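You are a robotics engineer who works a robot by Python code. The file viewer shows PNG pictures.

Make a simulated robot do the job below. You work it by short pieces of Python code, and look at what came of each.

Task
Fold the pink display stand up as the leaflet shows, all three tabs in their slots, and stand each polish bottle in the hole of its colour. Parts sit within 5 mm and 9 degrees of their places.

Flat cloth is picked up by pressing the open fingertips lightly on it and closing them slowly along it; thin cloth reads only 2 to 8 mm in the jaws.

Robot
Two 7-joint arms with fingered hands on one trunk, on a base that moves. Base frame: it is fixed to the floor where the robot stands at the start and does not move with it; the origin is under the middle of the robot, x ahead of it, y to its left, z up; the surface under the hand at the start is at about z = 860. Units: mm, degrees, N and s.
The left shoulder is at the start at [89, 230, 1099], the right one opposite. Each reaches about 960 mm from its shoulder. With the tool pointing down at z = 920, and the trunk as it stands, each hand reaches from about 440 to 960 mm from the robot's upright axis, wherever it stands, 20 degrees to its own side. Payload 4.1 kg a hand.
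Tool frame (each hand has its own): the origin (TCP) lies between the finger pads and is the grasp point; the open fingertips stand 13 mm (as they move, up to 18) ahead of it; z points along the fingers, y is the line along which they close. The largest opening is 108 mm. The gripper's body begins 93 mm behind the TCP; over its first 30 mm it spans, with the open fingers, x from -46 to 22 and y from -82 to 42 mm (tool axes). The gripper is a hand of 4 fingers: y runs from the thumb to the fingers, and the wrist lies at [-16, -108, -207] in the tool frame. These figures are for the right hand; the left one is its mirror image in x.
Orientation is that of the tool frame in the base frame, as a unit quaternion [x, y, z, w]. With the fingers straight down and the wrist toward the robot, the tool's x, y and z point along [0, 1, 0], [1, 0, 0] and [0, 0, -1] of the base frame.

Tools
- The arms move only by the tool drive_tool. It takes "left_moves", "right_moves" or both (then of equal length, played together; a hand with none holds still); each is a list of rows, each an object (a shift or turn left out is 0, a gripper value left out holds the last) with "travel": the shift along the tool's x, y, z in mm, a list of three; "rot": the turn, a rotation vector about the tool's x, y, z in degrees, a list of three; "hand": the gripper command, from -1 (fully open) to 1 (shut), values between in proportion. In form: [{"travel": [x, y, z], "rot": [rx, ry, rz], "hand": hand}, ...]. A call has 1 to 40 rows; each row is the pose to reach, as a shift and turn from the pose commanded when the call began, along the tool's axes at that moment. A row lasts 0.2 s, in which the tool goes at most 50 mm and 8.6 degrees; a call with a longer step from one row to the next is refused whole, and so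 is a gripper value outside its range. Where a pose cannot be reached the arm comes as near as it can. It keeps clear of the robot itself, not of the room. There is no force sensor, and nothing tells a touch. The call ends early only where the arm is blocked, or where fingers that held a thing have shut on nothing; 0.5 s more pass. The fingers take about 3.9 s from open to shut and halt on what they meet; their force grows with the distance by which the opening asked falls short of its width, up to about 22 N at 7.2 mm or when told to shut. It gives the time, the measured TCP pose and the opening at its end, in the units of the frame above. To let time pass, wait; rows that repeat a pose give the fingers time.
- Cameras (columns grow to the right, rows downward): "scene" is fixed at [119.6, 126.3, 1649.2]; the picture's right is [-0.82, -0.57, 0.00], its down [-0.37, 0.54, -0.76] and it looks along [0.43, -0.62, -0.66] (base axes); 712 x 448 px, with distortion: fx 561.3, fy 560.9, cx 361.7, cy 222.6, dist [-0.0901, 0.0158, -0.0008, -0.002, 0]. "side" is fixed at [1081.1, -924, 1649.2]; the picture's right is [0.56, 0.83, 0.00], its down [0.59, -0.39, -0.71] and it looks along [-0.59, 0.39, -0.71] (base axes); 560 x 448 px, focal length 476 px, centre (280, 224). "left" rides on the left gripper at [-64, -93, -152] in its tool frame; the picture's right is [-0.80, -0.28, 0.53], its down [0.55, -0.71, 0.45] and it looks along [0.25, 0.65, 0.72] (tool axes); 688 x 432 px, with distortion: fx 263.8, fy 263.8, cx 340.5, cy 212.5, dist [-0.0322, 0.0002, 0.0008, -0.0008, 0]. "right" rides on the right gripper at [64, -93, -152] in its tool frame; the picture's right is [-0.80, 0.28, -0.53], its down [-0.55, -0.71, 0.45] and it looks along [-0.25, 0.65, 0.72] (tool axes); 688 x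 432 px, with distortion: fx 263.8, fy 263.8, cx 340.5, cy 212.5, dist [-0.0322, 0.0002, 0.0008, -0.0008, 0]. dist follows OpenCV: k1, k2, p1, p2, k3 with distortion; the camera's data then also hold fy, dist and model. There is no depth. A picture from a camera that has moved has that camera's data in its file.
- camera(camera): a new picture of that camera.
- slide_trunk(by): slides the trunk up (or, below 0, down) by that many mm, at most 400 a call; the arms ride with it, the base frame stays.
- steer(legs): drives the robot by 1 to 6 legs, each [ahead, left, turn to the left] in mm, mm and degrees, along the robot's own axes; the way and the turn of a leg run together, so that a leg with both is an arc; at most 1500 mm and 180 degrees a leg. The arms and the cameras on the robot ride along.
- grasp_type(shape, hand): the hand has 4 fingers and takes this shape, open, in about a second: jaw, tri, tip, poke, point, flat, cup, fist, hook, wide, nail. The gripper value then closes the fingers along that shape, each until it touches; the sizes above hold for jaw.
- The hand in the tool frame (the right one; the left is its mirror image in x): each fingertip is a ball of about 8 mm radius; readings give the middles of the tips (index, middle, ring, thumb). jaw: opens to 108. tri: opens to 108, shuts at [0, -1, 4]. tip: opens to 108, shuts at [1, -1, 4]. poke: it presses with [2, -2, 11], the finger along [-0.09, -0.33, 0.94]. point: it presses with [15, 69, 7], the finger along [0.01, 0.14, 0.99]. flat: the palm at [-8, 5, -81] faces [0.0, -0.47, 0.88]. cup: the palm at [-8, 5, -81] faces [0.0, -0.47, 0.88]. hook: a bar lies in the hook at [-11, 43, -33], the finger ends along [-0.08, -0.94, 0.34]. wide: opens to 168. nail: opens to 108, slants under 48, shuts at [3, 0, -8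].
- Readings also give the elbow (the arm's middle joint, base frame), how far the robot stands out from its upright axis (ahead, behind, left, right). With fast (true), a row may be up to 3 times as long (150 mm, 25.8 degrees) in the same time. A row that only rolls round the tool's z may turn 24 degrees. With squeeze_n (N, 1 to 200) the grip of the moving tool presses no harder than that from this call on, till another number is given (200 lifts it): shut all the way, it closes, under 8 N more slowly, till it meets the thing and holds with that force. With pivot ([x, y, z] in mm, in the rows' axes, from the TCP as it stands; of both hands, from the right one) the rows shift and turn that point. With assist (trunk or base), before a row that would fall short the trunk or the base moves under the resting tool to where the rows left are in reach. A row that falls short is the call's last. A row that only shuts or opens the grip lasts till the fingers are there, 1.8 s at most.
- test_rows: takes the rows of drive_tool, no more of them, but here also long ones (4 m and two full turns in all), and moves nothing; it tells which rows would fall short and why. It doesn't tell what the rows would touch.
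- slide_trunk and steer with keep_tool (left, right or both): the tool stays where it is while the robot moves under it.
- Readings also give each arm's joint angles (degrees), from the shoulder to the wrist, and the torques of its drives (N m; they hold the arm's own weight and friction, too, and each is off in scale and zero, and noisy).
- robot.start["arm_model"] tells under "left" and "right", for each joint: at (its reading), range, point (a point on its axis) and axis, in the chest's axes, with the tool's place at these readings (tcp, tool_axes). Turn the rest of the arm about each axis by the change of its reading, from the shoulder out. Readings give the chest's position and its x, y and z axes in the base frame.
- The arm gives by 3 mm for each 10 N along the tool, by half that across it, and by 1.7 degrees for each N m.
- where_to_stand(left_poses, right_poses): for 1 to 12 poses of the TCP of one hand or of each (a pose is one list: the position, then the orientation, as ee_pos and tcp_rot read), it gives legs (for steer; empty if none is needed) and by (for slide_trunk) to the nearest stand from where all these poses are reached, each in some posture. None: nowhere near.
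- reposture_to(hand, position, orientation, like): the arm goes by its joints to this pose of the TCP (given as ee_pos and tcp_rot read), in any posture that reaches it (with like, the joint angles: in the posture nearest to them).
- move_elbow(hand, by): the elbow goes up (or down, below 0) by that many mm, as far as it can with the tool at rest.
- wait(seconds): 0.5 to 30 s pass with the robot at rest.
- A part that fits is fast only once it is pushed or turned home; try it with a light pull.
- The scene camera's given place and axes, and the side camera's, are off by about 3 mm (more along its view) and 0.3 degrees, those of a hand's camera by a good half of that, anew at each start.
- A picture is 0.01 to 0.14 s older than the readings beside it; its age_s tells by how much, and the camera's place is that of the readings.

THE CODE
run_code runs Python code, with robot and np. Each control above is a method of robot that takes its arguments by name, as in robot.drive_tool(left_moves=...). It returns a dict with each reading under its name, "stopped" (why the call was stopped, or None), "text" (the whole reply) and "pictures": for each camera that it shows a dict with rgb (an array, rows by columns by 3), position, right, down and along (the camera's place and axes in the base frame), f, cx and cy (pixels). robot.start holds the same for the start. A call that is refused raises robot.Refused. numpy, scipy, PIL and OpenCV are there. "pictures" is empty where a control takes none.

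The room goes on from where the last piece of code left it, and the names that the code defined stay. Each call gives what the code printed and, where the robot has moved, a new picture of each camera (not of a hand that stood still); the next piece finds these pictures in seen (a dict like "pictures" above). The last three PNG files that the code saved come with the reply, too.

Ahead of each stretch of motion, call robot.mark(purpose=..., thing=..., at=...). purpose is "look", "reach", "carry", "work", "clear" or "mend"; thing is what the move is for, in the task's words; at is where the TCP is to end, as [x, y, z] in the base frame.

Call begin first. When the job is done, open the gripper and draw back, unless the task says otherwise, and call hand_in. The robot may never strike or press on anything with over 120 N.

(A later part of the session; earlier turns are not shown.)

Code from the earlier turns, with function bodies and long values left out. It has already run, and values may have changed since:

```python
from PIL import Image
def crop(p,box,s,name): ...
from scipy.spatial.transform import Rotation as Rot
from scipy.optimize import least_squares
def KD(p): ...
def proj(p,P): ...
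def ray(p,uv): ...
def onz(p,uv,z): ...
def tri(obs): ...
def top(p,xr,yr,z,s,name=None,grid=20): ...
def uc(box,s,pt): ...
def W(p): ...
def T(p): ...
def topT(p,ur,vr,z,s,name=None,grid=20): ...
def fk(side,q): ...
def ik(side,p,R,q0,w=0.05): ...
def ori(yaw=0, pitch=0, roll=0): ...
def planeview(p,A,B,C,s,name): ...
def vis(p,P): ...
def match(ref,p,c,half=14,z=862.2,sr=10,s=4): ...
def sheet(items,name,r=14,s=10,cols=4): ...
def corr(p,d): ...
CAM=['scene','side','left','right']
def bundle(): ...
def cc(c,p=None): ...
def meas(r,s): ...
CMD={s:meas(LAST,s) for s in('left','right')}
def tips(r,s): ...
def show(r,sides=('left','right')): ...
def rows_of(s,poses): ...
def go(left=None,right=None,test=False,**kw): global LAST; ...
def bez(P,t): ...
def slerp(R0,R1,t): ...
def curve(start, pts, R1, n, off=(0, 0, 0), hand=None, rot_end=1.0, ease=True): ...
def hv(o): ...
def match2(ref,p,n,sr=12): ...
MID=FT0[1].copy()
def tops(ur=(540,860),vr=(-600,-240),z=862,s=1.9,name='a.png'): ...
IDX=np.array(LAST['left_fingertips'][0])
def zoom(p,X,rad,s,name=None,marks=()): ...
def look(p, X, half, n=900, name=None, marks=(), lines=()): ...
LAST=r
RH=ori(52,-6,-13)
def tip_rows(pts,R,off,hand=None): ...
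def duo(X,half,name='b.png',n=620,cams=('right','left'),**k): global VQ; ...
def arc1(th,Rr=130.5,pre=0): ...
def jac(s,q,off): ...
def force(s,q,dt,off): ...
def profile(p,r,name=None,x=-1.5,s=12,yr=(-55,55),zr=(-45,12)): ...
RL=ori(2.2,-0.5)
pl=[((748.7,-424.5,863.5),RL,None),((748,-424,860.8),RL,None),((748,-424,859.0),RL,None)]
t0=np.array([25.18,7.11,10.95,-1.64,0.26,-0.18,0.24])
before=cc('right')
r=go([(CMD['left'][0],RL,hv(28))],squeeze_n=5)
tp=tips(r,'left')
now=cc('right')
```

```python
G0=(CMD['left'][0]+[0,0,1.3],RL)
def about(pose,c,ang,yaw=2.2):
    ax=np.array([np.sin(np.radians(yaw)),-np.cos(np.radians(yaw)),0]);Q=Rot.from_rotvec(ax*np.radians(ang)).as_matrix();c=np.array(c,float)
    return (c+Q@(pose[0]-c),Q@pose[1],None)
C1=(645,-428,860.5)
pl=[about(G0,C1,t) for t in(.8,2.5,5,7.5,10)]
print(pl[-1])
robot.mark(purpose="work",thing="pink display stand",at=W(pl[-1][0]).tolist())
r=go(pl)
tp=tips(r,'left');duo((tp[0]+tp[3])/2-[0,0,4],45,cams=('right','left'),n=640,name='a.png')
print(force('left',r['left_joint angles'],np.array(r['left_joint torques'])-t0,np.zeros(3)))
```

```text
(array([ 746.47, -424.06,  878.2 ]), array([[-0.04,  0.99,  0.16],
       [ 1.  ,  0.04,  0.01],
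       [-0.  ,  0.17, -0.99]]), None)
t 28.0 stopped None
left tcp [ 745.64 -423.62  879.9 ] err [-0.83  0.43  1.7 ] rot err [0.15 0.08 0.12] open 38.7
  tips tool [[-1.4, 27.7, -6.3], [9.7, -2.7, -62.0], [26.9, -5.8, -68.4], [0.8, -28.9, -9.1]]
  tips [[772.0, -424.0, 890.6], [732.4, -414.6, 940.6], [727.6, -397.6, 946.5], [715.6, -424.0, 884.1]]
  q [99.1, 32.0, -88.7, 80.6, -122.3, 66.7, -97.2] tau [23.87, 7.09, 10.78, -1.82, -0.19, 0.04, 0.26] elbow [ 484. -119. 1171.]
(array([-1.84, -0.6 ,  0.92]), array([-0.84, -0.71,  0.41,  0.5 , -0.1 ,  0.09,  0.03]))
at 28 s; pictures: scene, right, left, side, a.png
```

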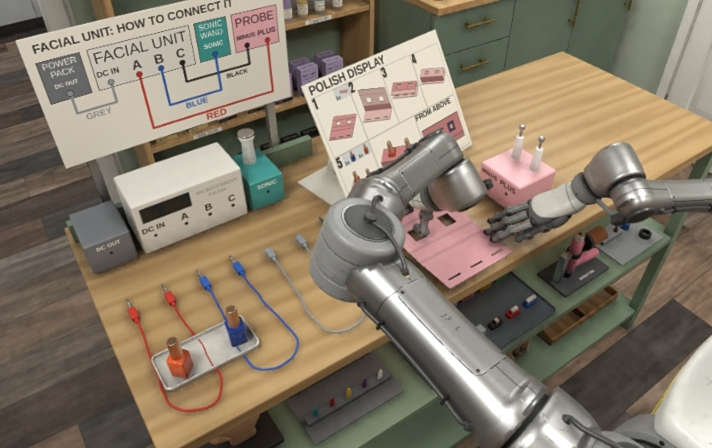

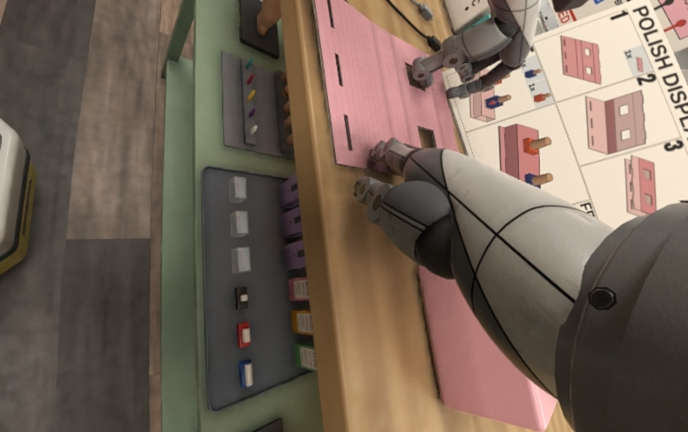

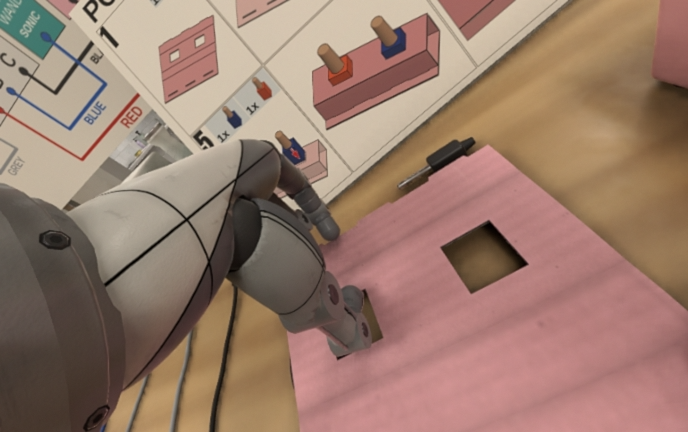

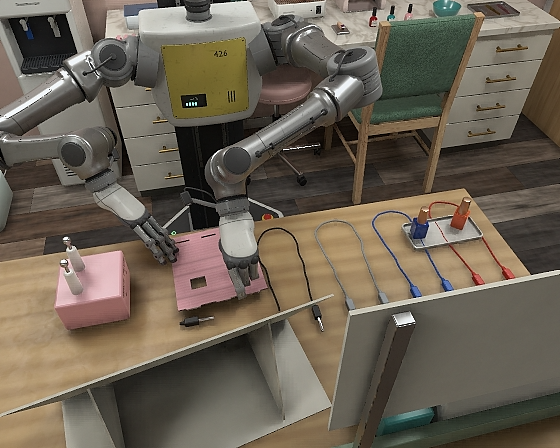

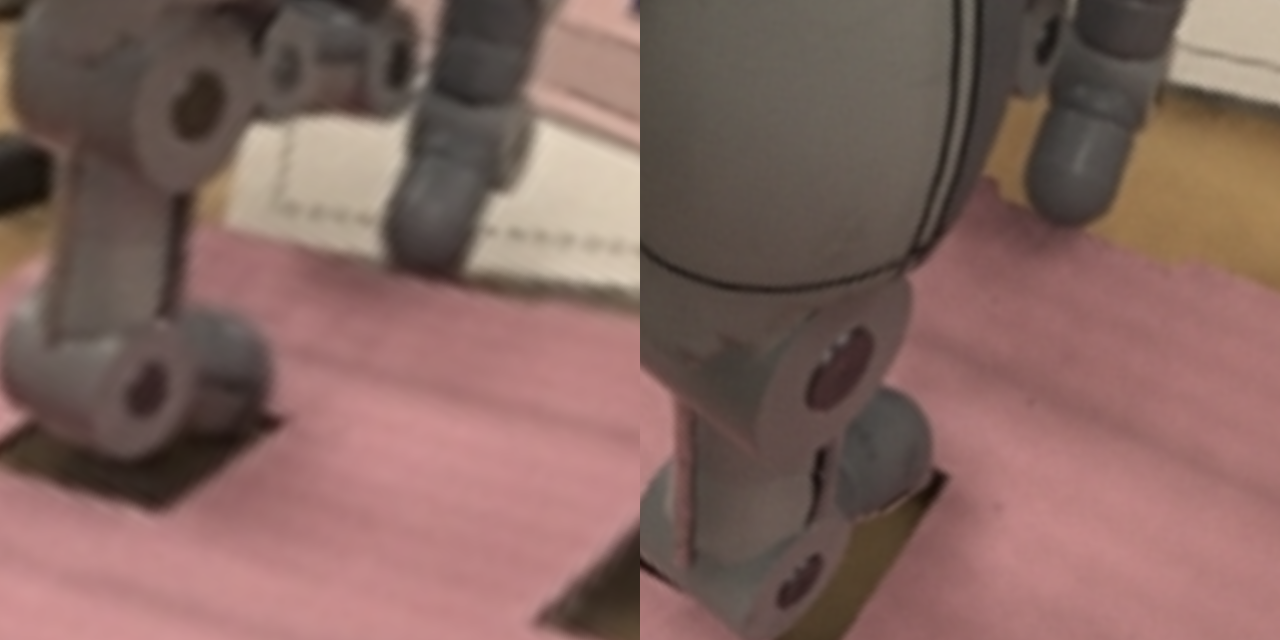

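```python
from scipy.ndimage import map_coordinates
LEN=[31.0,66.5,31.0];TK=2.0
def frames(x):
    # x: u,v,z,yaw,pitch,roll,q1,q2,q3 ; mid-plane frames (origin, along, left, inner normal)
    R=Rot.from_euler('ZYX',[x[3],-x[4],x[5]],degrees=True).as_matrix();o=np.array(x[:3],float);F=[(o,R)]
    for i in range(3):
        R=R@Rot.from_euler('y',-x[6+i],degrees=True).as_matrix();F.append((o,R));o=o+R[:,0]*LEN[i]
    return F
EDG=[]
def E(pn,a,b,n):EDG.append((pn,np.array(a,float),np.array(b,float),np.array(n,float)))
def rect(pn,s0,s1,w0,w1):
    E(pn,(s0,w0),(s0,w1),(1,0));E(pn,(s1,w0),(s1,w1),(-1,0));E(pn,(s0,w0),(s1,w0),(0,1));E(pn,(s0,w1),(s1,w1),(0,-1))
E(0,(-84.5,-90),(-84.5,90),(-1,0))
for sg in(-1,1):
    E(0,(-84.5,90*sg),(0,90*sg),(0,sg))
    for i in range(3):E(i+1,(0,90*sg),(LEN[i],90*sg),(0,sg))
    rect(2,17.7,49.0,41.7*sg-15.65,41.7*sg+15.65)
for w in(-60,0,60):
    E(3,(33.5,w-14.7),(33.5,w+14.7),(1,0));rect(0,-68,-64,w-16,w+16)
for a,b in((-90,-75),(-45,-15),(15,45),(75,90)):E(3,(31,a),(31,b),(1,0))
SMP=[(pn,a+(b-a)*t,(b-a)/np.linalg.norm(b-a),n) for pn,a,b,n in EDG if np.linalg.norm(b-a)>6 and not(pn==0 and -70<a[0]<-60) for t in np.linspace(0,1,int(np.linalg.norm(b-a)/4)+2)[1:-1]]
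SP=np.array([s[0] for s in SMP]);SX=np.array([[*s[1],0] for s in SMP]);ST=np.array([[*s[2],0] for s in SMP]);SN=np.array([[*s[3],0] for s in SMP])
def pts3(x,C):
    F=frames(x);o=np.array([f[0] for f in F])[SP];R=np.array([f[1] for f in F])[SP]
    P=o+np.einsum('nij,nj->ni',R,SX);sg=np.sign(((C-P)*R[:,:,2]).sum(1))
    return P+R[:,:,2]*sg[:,None]*TK/2,np.einsum('nij,nj->ni',R,ST),np.einsum('nij,nj->ni',R,SN)
def lines(x,C=None):
    F=frames(x);L=[]
    for pn,a,b,n in EDG:
        o,R=F[pn];z=0 if C is None else np.sign((C-o)@R[:,2])*TK/2
        L.append([o+R@[*a,z],o+R@[*b,z]])
    for o,R in F[1:]:L.append([o+R@[0,-90,0],o+R@[0,90,0]])
    return L
def fitcard(x0,Ps,prior=(20,20,.7,8,3,1,30,30,30),ranges=(8,5,3,2)):
    x=np.array(x0,float);xp=x.copy();xp[2]=860.7;xp[4:6]=0;offs={c:np.zeros(3) for c in Ps};cs=list(Ps)
    for rg in ranges:
        M={}
        for c,p in Ps.items():
            C=T(p['position']);P,Tn,N=pts3(x,C);P=P+offs[c]
            uv=proj(p,W(P));t=proj(p,W(P+Tn))-uv;n=np.c_[t[:,1],-t[:,0]];n/=np.linalg.norm(n,axis=1)[:,None]+1e-9
            n*=np.sign(((proj(p,W(P+N))-uv)*n).sum(1))[:,None]
            r_=rg*(1 if c in('left','right') else .6);k=np.arange(-r_-2,r_+2.01,.25);G=uv[:,None]+k[None,:,None]*n[:,None]
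            im=p['rgb'].astype(float);col=np.stack([map_coordinates(im[...,j],[G[...,1],G[...,0]],order=1,cval=np.nan) for j in range(3)],-1)
            pk=((col[...,0]+col[...,2])/2-col[...,1]);pn=pk/(col.mean(-1)+15)
            ok=[];tg=[]
            for i in range(len(P)):
                if np.isnan(pk[i]).any():continue
                j=np.arange(8,len(k)-8);g=np.linalg.norm(col[i,j-2]-col[i,j+2],axis=1)*.3+(pk[i,j-3]-pk[i,j+3])
                good=(pn[i,j-8]>.09)&(pk[i,j+8]<.5*pk[i,j-8])
                if not good.any():continue
                b=j[np.argmax(np.where(good,g,-1e9))];ok.append(i);tg.append(G[i,b])
            if ok:M[c]=(np.array(ok),np.array(tg),n[ok],C)
        def f(z):
            res=[]
            for c,(ok,tg,n,C) in M.items():
                o=z[9+3*cs.index(c):12+3*cs.index(c)];P=pts3(z[:9],C)[0][ok]+o
                e=((proj(Ps[c],W(P))-tg)*n).sum(1)/(rg/4);res.append(np.sign(e)*np.sqrt(np.log1p(e*e))*.7)
            return np.r_[np.concatenate(res),(z[:9]-xp)/prior,z[9:]/np.repeat([1. if c in('left','right') else .4 for c in cs],3)]
        r=least_squares(f,np.r_[x,np.concatenate([offs[c] for c in cs])]);x=r.x[:9];offs={c:r.x[9+3*i:12+3*i] for i,c in enumerate(cs)}
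    print('card',x,{c:(len(M[c][0]) if c in M else 0,offs[c].round(1).tolist()) for c in cs})
    return x,offs
def overlay(x,Ps,offs=None,half=125,n=560,name='a.png',X=None,draw=True):
    F=frames(x);X=X if X is not None else (F[3][0]+F[0][0]*2-F[0][1][:,0]*84)/3
    ims=[look(p,X,half,n,lines=[np.array(l)+(offs[c] if offs else 0) for l in lines(x,T(p['position']))] if draw else [])['drawn'] for c,p in Ps.items()]
    Image.fromarray(np.hstack(ims) if len(ims)<4 else np.vstack([np.hstack(ims[:2]),np.hstack(ims[2:])])).save(name)
def allp(): return {c:cc(c) for c in CAM}
Ps=allp();XC,OF=fitcard([646,-462,860.7,2.2,0,0,10,0,0],Ps);overlay(XC,Ps,OF)
```

```text
card [ 646.28 -461.95  863.      2.64   -0.61    3.14    6.25    1.26    0.78] {'scene': (172, [0.3, 0.3, 0.0]), 'side': (148, [-0.4, 0.0, 0.4]), 'left': (118, [0.7, -1.7, 0.5]), 'right': (156, [-0.0, -0.0, 1.5])}
at 28 s; pictures: a.png
```

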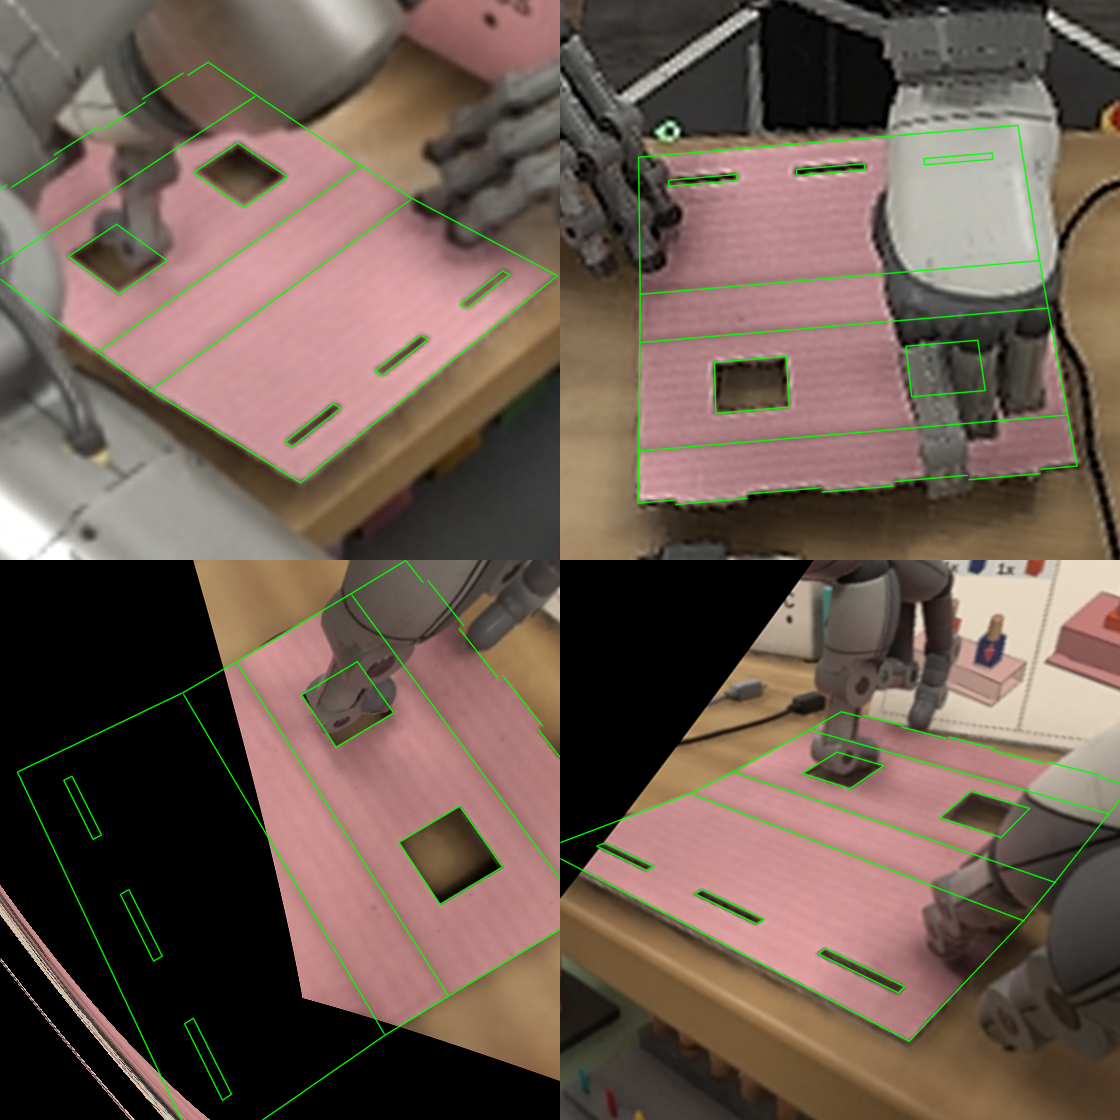

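```python
LOOSE=(20,20,10,8,8,8,30,30,30)
XC,OF=fitcard(XC,Ps,prior=LOOSE,ranges=(5,3,2,1.5));overlay(XC,Ps,OF,draw=False)
show(LAST,('right',))
```

```text
card [ 646.41 -461.74  864.48    2.6     0.01    3.16    4.22    2.84    0.43] {'scene': (169, [0.0, 0.5, -0.3]), 'side': (147, [-0.2, -0.1, 0.3]), 'left': (118, [0.6, -1.9, -0.2]), 'right': (157, [0.3, -0.2, 0.5])}
t 28.0 stopped None
right tcp [ 558.11 -636.89  856.4 ] err [ 0.37 -0.17  1.77] rot err [ 0.63 -0.34  0.15] open 103.6
  tips tool [[13.4, 104.0, -26.7], [-10.9, 113.5, -20.7], [-35.4, 105.2, -25.5], [14.2, 54.2, -30.0]]
  tips [[607.9, -541.8, 869.7], [633.5, -549.7, 868.4], [647.0, -569.5, 879.3], [576.5, -579.8, 877.4]]
  q [41.4, 69.7, -38.1, 138.2, 62.3, -73.4, 16.0] tau [15.01, 11.29, 5.28, -0.19, -0.51, -0.26, -0.15] elbow [ 290. -965.  996.]
at 28 s; pictures: a.png
```

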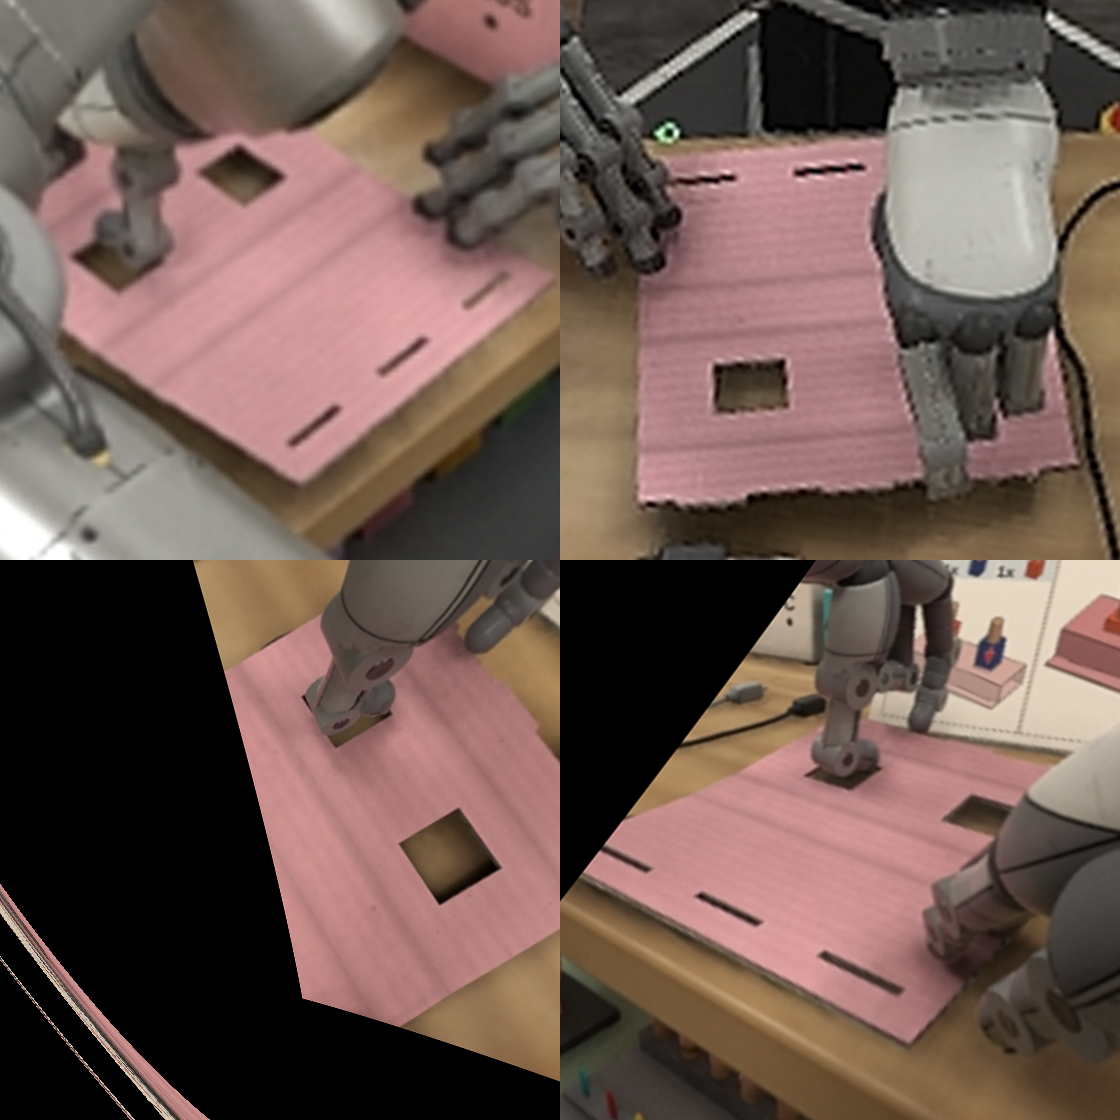

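```python
p,R=CMD['right'];m=p+R@MID;print(m)
pts=[m+[0,0,5],m+[0,1,13],m+[-3,9,17],m+[-7,22,17],m+[-10,33,16],m+[-11.5,36,11],m+[-11.5,36,6],m+[-11.5,36,2],m+[-11.5,36,-1],m+[-11.5,36,-2.3]]
pr=tip_rows(pts,RH,MID)
robot.mark(purpose="mend",thing="pink display stand",at=W(pr[-1][0]).tolist())
r=go(right=pr);show(r,('left',))
Ps=allp();XC,OF=fitcard([646,-462,860.7,2.5,0,0,7,3,0],Ps,prior=LOOSE);overlay(XC,Ps,OF)
```

```text
[ 634.  -548.5  865.5]
t 30.5 stopped None
right tcp [ 546.81 -599.35  855.2 ] err [0.57 1.38 2.87] rot err [ 0.63 -0.34  0.15] open 0.0
  tips tool [[11.6, 105.1, -28.6], [-11.9, 116.7, -23.0], [-35.4, 105.2, -25.5], [14.2, 54.2, -30.0]]
  tips [[598.5, -504.0, 870.7], [624.6, -509.7, 869.4], [635.7, -531.9, 878.1], [565.2, -542.2, 876.2]]
  q [44.0, 65.0, -41.4, 140.6, 58.2, -77.6, 21.5] tau [14.59, 10.01, 4.6, 0.71, -0.68, 0.02, 0.02] elbow [ 310. -943.  978.]
t 30.5 stopped None
left tcp [ 745.67 -423.72  879.2 ] err [-0.8   0.34  1.  ] rot err [ 0.08 -0.02  0.18] open 38.9
  tips tool [[-0.6, 26.8, -7.5], [9.7, -2.7, -62.0], [26.9, -5.8, -68.4], [0.8, -28.9, -9.1]]
  tips [[770.9, -423.3, 891.0], [732.4, -414.6, 939.9], [727.5, -397.6, 945.7], [715.7, -424.2, 883.4]]
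  q [99.0, 31.9, -88.7, 80.6, -122.4, 66.7, -97.1] tau [24.38, 7.25, 11.51, -1.33, -0.07, -0.2, 0.24] elbow [ 484. -119. 1171.]
card [ 646.41 -461.46  860.05    1.94   -0.04    0.23    7.08    3.01   -0.52] {'scene': (155, [0.1, 0.3, -0.2]), 'side': (148, [-0.2, -0.0, 0.2]), 'left': (117, [0.1, -1.0, 0.7]), 'right': (139, [0.3, -0.7, -0.4])}
at 30 s; pictures: scene, right, side, a.png
```

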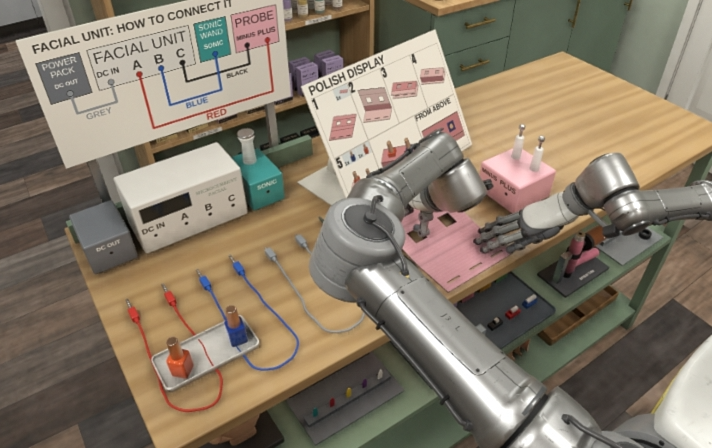

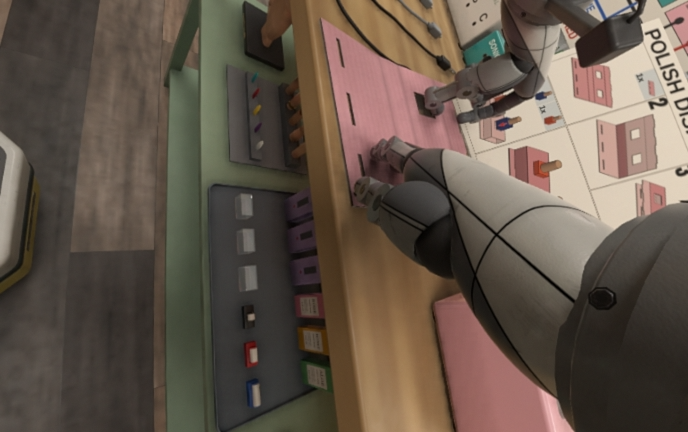

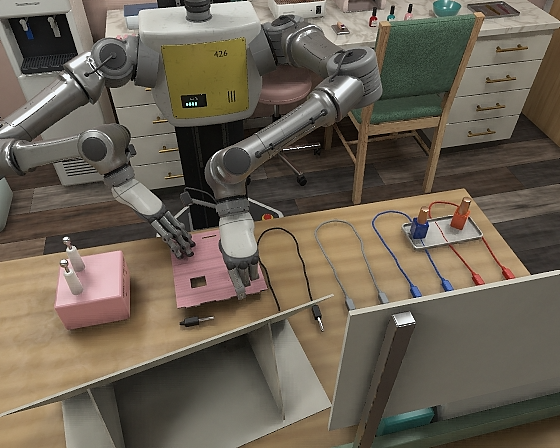

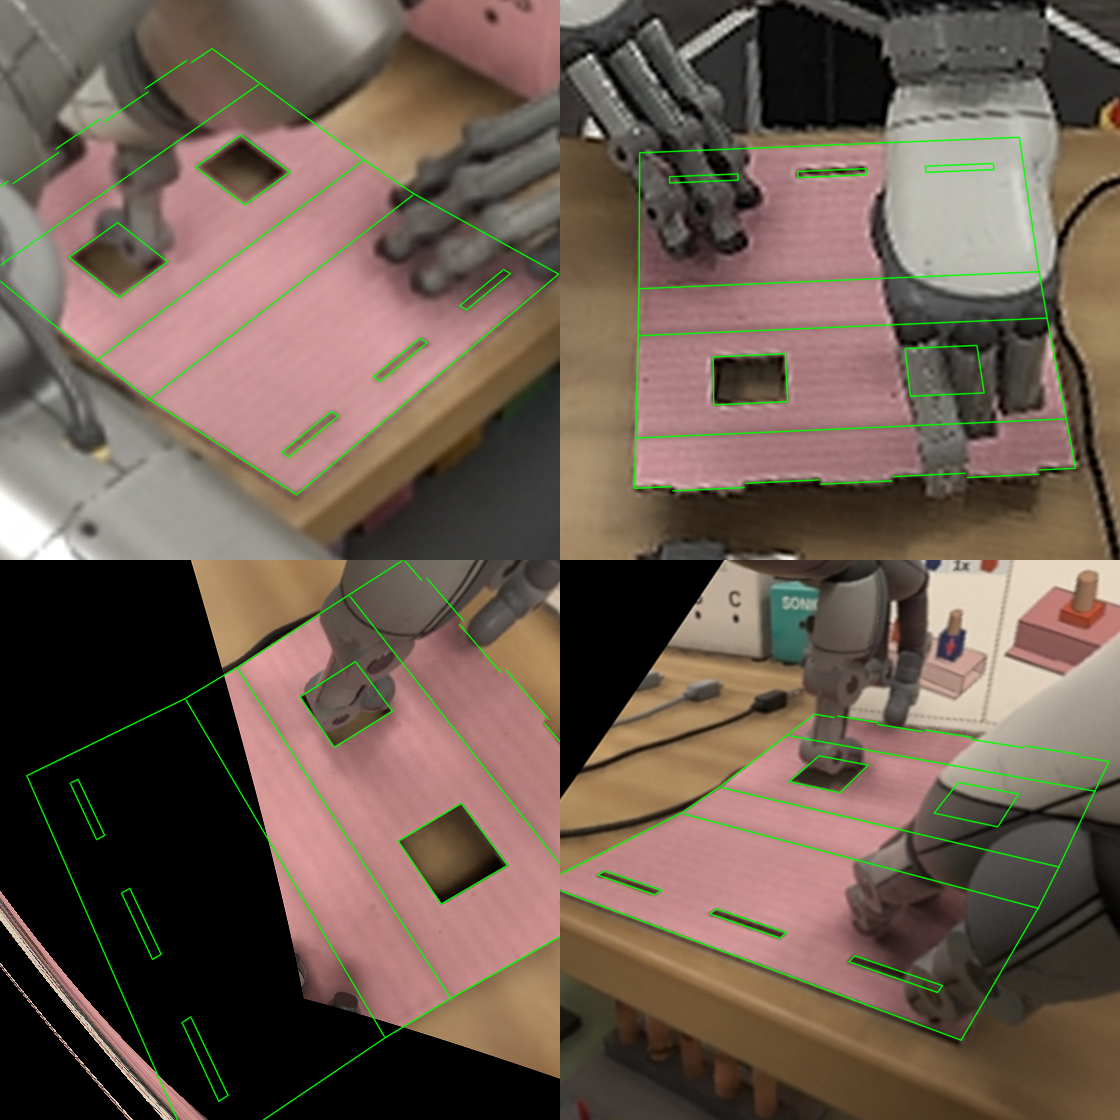

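```python
XC[2]=860.5;XC[4:6]=0
o,R=frames(XC)[2];GR=(R.T@(CMD['left'][0]-o),R.T@CMD['left'][1])
def gpose(q1,q2,hand=None):
    x=XC.copy();x[6:8]=q1,q2;o,R=frames(x)[2];return (o+R@GR[0],R@GR[1],hand)
pl=[gpose(a,b) for a,b in[(8.5,3.2),(11.5,3.6),(15,4),(18.5,4.3),(21.5,4.5),(23.5,4.5)]]
robot.mark(purpose="work",thing="pink display stand",at=W(pl[-1][0]).tolist())
r=go(pl,squeeze_n=6.5)
Ps=allp();x=XC.copy();x[6:8]=23.5,4.5;X1,OF=fitcard(x,Ps,prior=LOOSE);overlay(X1,Ps,OF)
```

```text
t 32.2 stopped stopped in row 5 (left hand): the held thing left the tool; the commanded pose is now the measured one
left tcp [ 739.41 -423.02  900.8 ] err [0. 0. 0.] rot err [0. 0. 0.] open 29.7
  tips tool [[-1.6, 22.3, -7.9], [9.0, -3.7, -51.4], [27.5, -8.1, -59.5], [-0.5, -23.0, -9.7]]
  tips [[757.0, -423.9, 916.6], [716.0, -414.9, 946.9], [708.1, -396.7, 952.6], [714.5, -424.5, 901.0]]
  q [101.7, 32.8, -91.2, 91.8, -137.0, 72.1, -82.5] tau [22.72, 7.55, 10.76, -1.68, -0.49, 0.26, 0.27] elbow [ 479. -117. 1187.]
card [ 645.12 -461.2   859.29    3.25   -0.55    0.67   35.27  -23.59   25.22] {'scene': (88, [0.0, -0.2, 0.1]), 'side': (71, [-0.1, -0.1, 0.1]), 'left': (12, [0.0, 1.7, -0.5]), 'right': (83, [0.5, 0.3, -0.5])}
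at 32 s; pictures: scene, right, left, side, a.png
```

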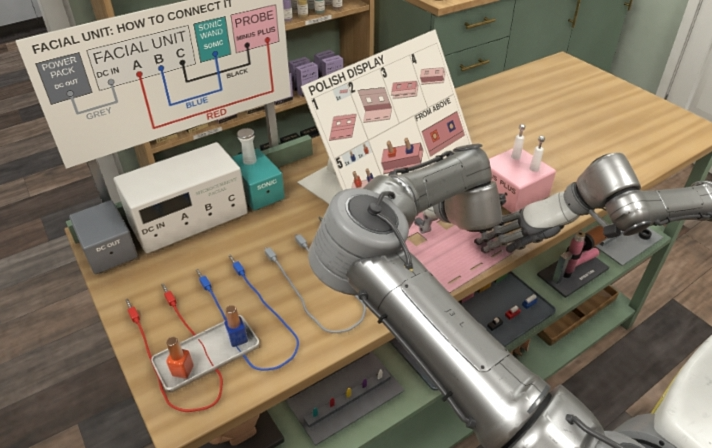

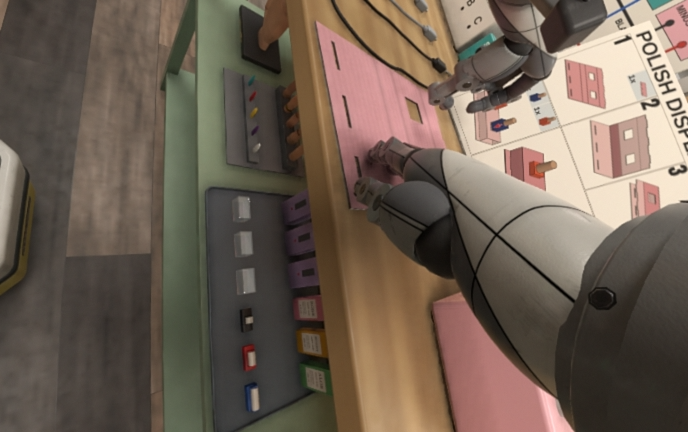

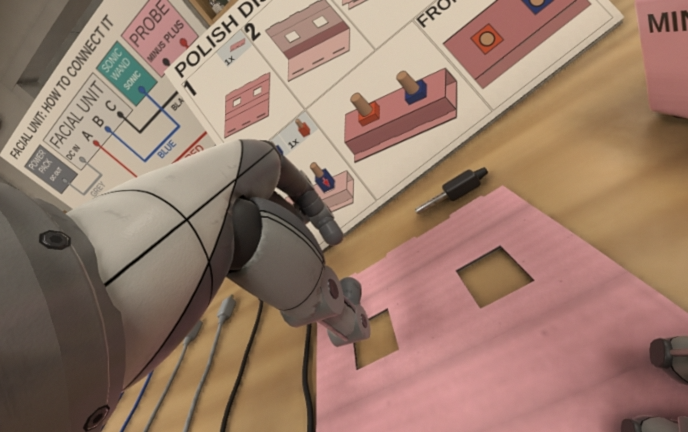

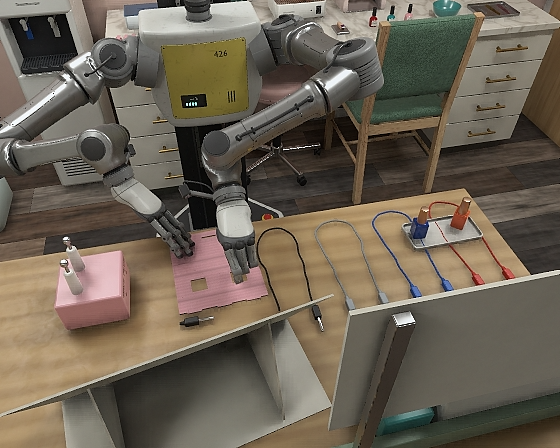

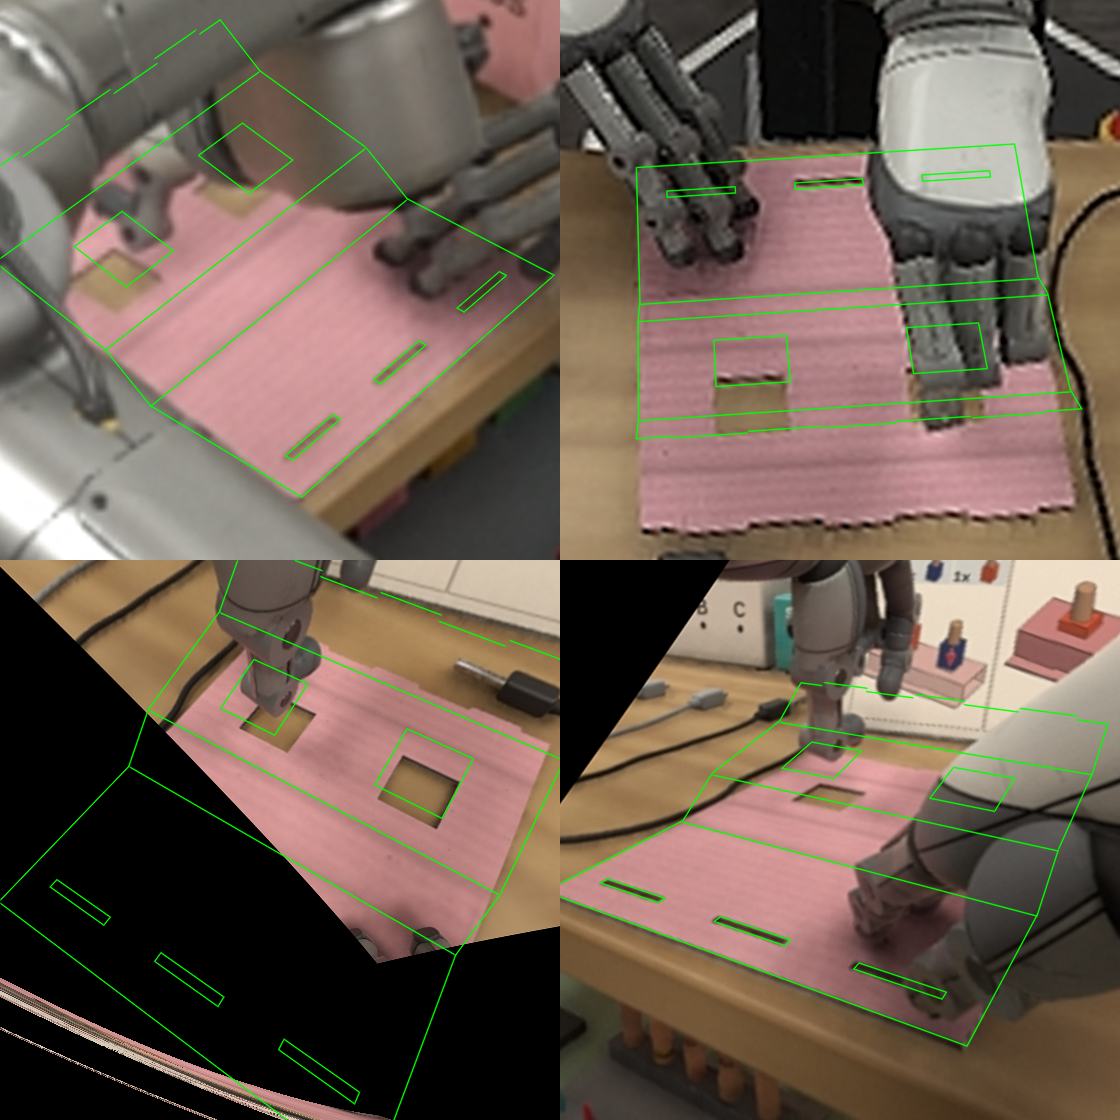

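```python
XC,OF=fitcard([645,-461.3,860.5,3.2,0,0,0,0,0],Ps,prior=LOOSE);overlay(XC,Ps,OF)
show(LAST,('right',))
```

```text
card [ 645.03 -461.78  860.43    2.59   -0.09    0.19    0.3    -0.03    0.92] {'scene': (118, [-0.0, 0.1, -0.2]), 'side': (164, [-0.1, 0.0, 0.1]), 'left': (128, [0.8, -0.9, 0.8]), 'right': (146, [0.1, 0.1, -0.5])}
t 32.2 stopped stopped in row 5 (left hand): the held thing left the tool; the commanded pose is now the measured one
right tcp [ 548.31 -599.63  857.4 ] err [2.07 1.1  5.07] rot err [ 1.27 -0.78  0.13] open 103.7
  tips tool [[12.5, 102.7, -26.6], [-11.0, 114.3, -20.4], [-35.4, 105.2, -25.5], [14.2, 54.2, -30.0]]
  tips [[598.0, -506.2, 872.4], [624.2, -512.1, 870.7], [637.0, -532.5, 881.7], [566.5, -542.8, 879.1]]
  q [43.6, 65.2, -41.0, 140.8, 58.0, -77.0, 21.6] tau [15.4, 9.62, 4.78, 0.33, -0.71, -0.16, -0.09] elbow [ 308. -944.  979.]
at 32 s; pictures: a.png
```

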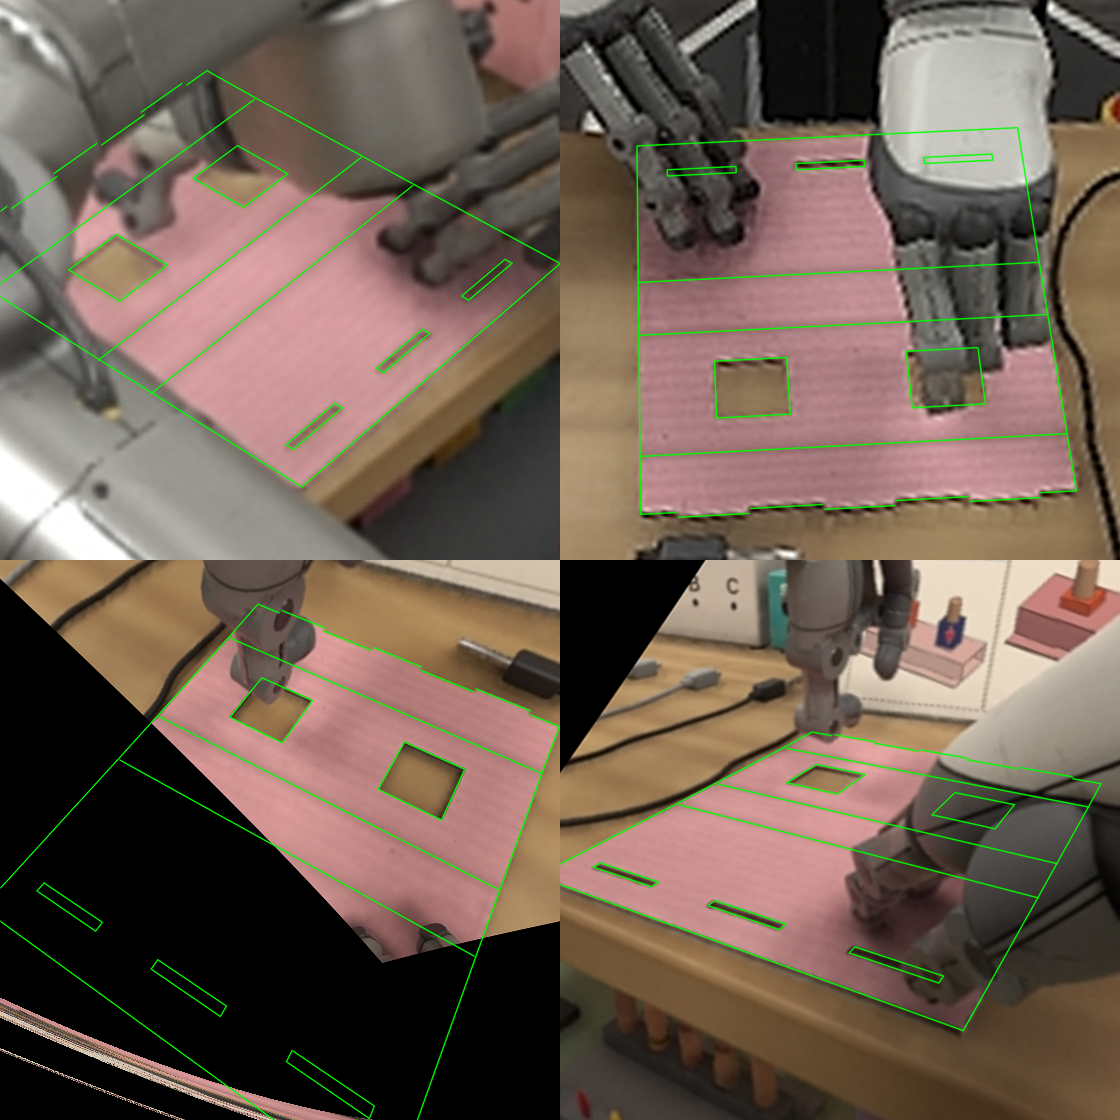

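```python
robot.mark(purpose="mend",thing="pink display stand",at=LAST['right_ee_pos'])
r=robot.steer(legs=[[-55,21,-13]],keep_tool='both');LAST=r
show(r);print(T([*r['robot x, y, heading'][:2],0]),r['robot x, y, heading'],r['chest position'])
Ps=allp();XC,OF=fitcard(XC,Ps)
tops(ur=(520,820),vr=(-600,-340),s=2.4)
```

```text
t 35.1 stopped None
left tcp [ 739.71 -419.9   900.8 ] err [0.3  3.12 0.  ] rot err [ 0.14 -0.15  0.26] open 29.7
  tips tool [[-1.6, 22.3, -7.9], [9.0, -3.7, -51.4], [27.5, -8.1, -59.5], [-0.5, -23.0, -9.7]]
  tips [[757.3, -420.7, 916.7], [716.1, -412.0, 946.8], [708.1, -393.8, 952.6], [714.8, -421.5, 900.9]]
  q [99.2, 44.9, -94.0, 91.5, -136.7, 71.8, -82.4] tau [23.09, 6.03, 10.86, -1.71, -0.55, 0.24, 0.27] elbow [ 475. -114. 1188.]
right tcp [ 547.95 -597.31  855.9 ] err [1.71 3.42 3.57] rot err [ 1.11 -0.84  0.49] open 0.0
  tips tool [[13.1, 103.6, -27.6], [-11.6, 115.0, -21.2], [-35.4, 105.2, -25.5], [14.2, 54.2, -30.0]]
  tips [[597.0, -502.3, 871.5], [624.1, -508.9, 869.9], [636.2, -529.6, 880.1], [565.8, -540.3, 877.5]]
  q [57.6, 47.6, -49.2, 120.9, 61.3, -75.8, 7.5] tau [21.13, 7.52, 5.97, 1.14, -0.77, 0.39, 0.11] elbow [ 246. -893.  968.]
[ -34.06 -368.05    0.  ] [-163.7, -331.4, -33.4] [-160.3, -334.6, 1068.1]
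card [ 645.14 -459.33  860.45    3.04    0.05    0.25   -0.26    0.63    0.25] {'scene': (104, [0.2, 0.1, -0.0]), 'side': (165, [-0.0, 0.1, 0.0]), 'left': (128, [-0.6, -1.6, -0.7]), 'right': (146, [-0.3, 0.4, 0.1])}
at 35 s; pictures: scene, right, left, side, a.png
```

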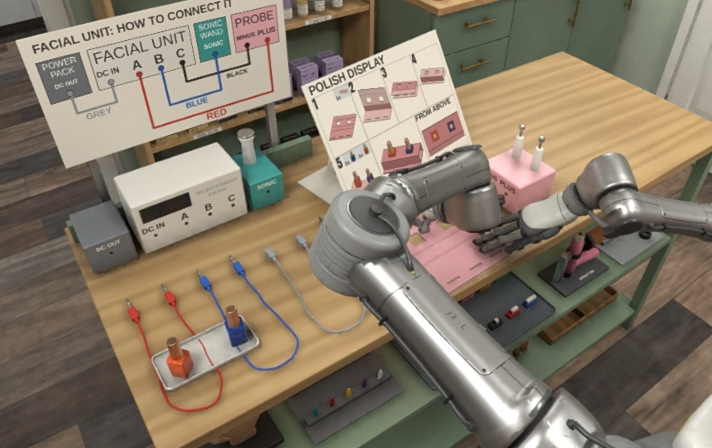

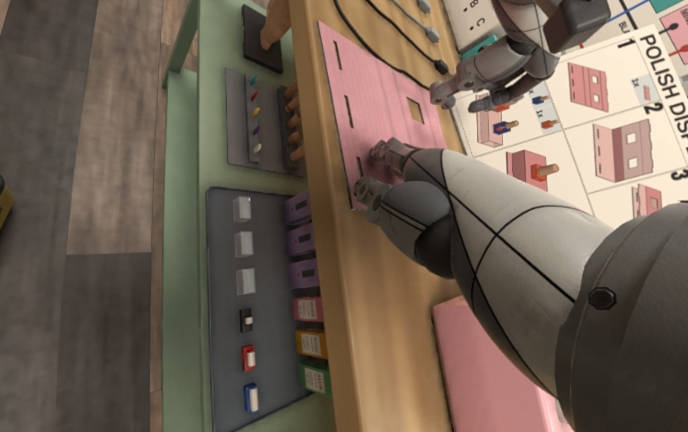

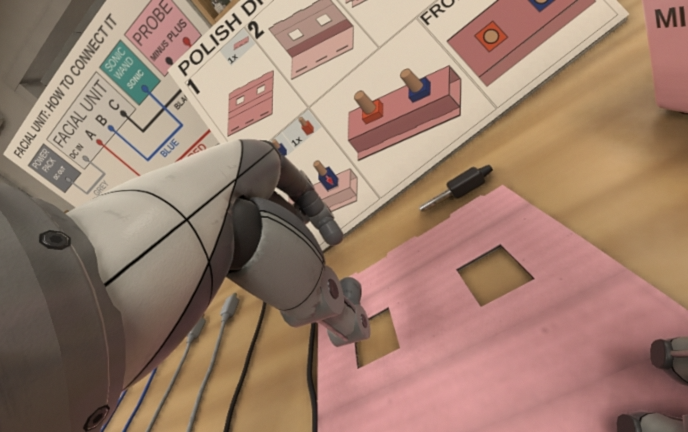

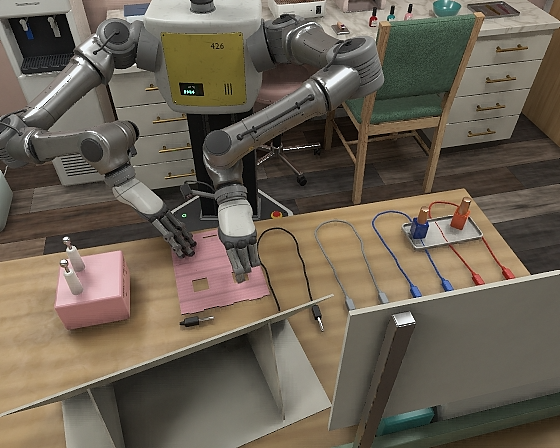

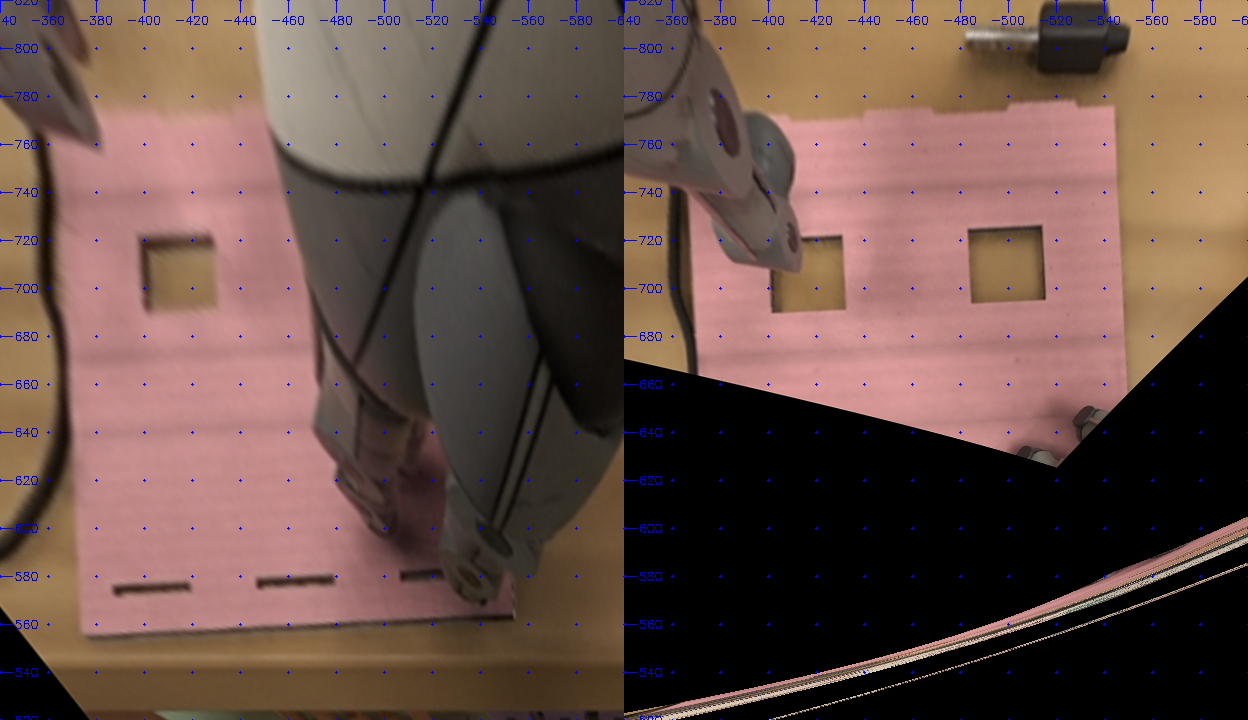

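```python
for s in CMD: CMD[s]=meas(LAST,s)
MIDn=np.array(LAST['right_fingertips'][1]);m=tips(LAST,'right')[1]
Rr=about(CMD['right'],m,2.0,yaw=0)[1]
pr=curve(CMD['right'],[m+[-10,-1,-1.5],m+[-63,-7,-.8]],Rr,10,off=MIDn,rot_end=.3)
RL=ori(0,-28)
pl=curve(CMD['left'],[(750,-455,915),(729,-465,895),(729,-465,872)],RL,12,off=IDX,hand=hv(46),rot_end=.9)
go(pl,pr,test=True)
robot.mark(purpose="work",thing="pink display stand",at=W(pr[-1][0]).tolist())
r=go(pl,pr)
Ps=allp();XC,OF=fitcard(XC+[-63,-7,0,-1.5,0,0,0,0,0],Ps,prior=LOOSE,ranges=(12,8,5,3,2));overlay(XC,Ps,OF)
```

```text
every row is in reach
left fingertips at the last pose, as now bent (base frame): [[507.0, -695.0, 876.0], [508.0, -684.0, 926.0], [515.0, -667.0, 936.0], [471.0, -679.0, 898.0]]
right fingertips at the last pose, as now bent (base frame): [[316.0, -667.0, 868.0], [339.0, -683.0, 868.0], [343.0, -706.0, 880.0], [273.0, -691.0, 874.0]]
t 38.0 stopped None
left tcp [ 700.83 -464.82  878.1 ] err [ 1.09 -0.02 -0.63] rot err [-0.14  0.21  0.02] open 46.2
  tips tool [[0.1, 30.5, -7.7], [9.2, -4.0, -50.2], [27.5, -8.1, -59.5], [1.7, -31.0, -9.0]]
  tips [[731.3, -464.7, 870.5], [721.0, -455.5, 924.2], [721.8, -437.2, 934.3], [677.8, -463.1, 900.7]]
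  q [92.2, 31.8, -82.2, 46.6, -86.1, 81.8, -134.1] tau [26.38, 7.58, 9.23, -0.89, 0.85, -0.05, 0.28] elbow [ 488. -187. 1126.]
right tcp [ 485.64 -604.08  851.9 ] err [ 0.16  0.22 -0.55] rot err [ 0.07 -0.25 -0.34] open 103.6
  tips tool [[12.8, 102.1, -27.6], [-11.6, 115.0, -21.2], [-35.4, 105.2, -25.5], [14.2, 54.2, -30.0]]
  tips [[533.9, -510.8, 869.6], [561.7, -516.1, 868.9], [573.3, -536.9, 879.7], [503.0, -547.2, 874.3]]
  q [51.5, 53.0, -47.8, 134.0, 56.7, -76.5, 13.3] tau [18.74, 8.31, 5.71, 0.96, -0.78, -0.02, -0.05] elbow [ 206. -923.  962.]
card [ 587.81 -469.12  859.56   -0.63   -0.28    0.2     0.68   -0.49    1.47] {'scene': (118, [0.0, 0.2, -0.0]), 'side': (157, [-0.1, 0.2, 0.2]), 'left': (134, [-1.2, -0.9, 0.2]), 'right': (138, [1.5, -1.2, -1.1])}
at 38 s; pictures: scene, right, left, side, a.png
```

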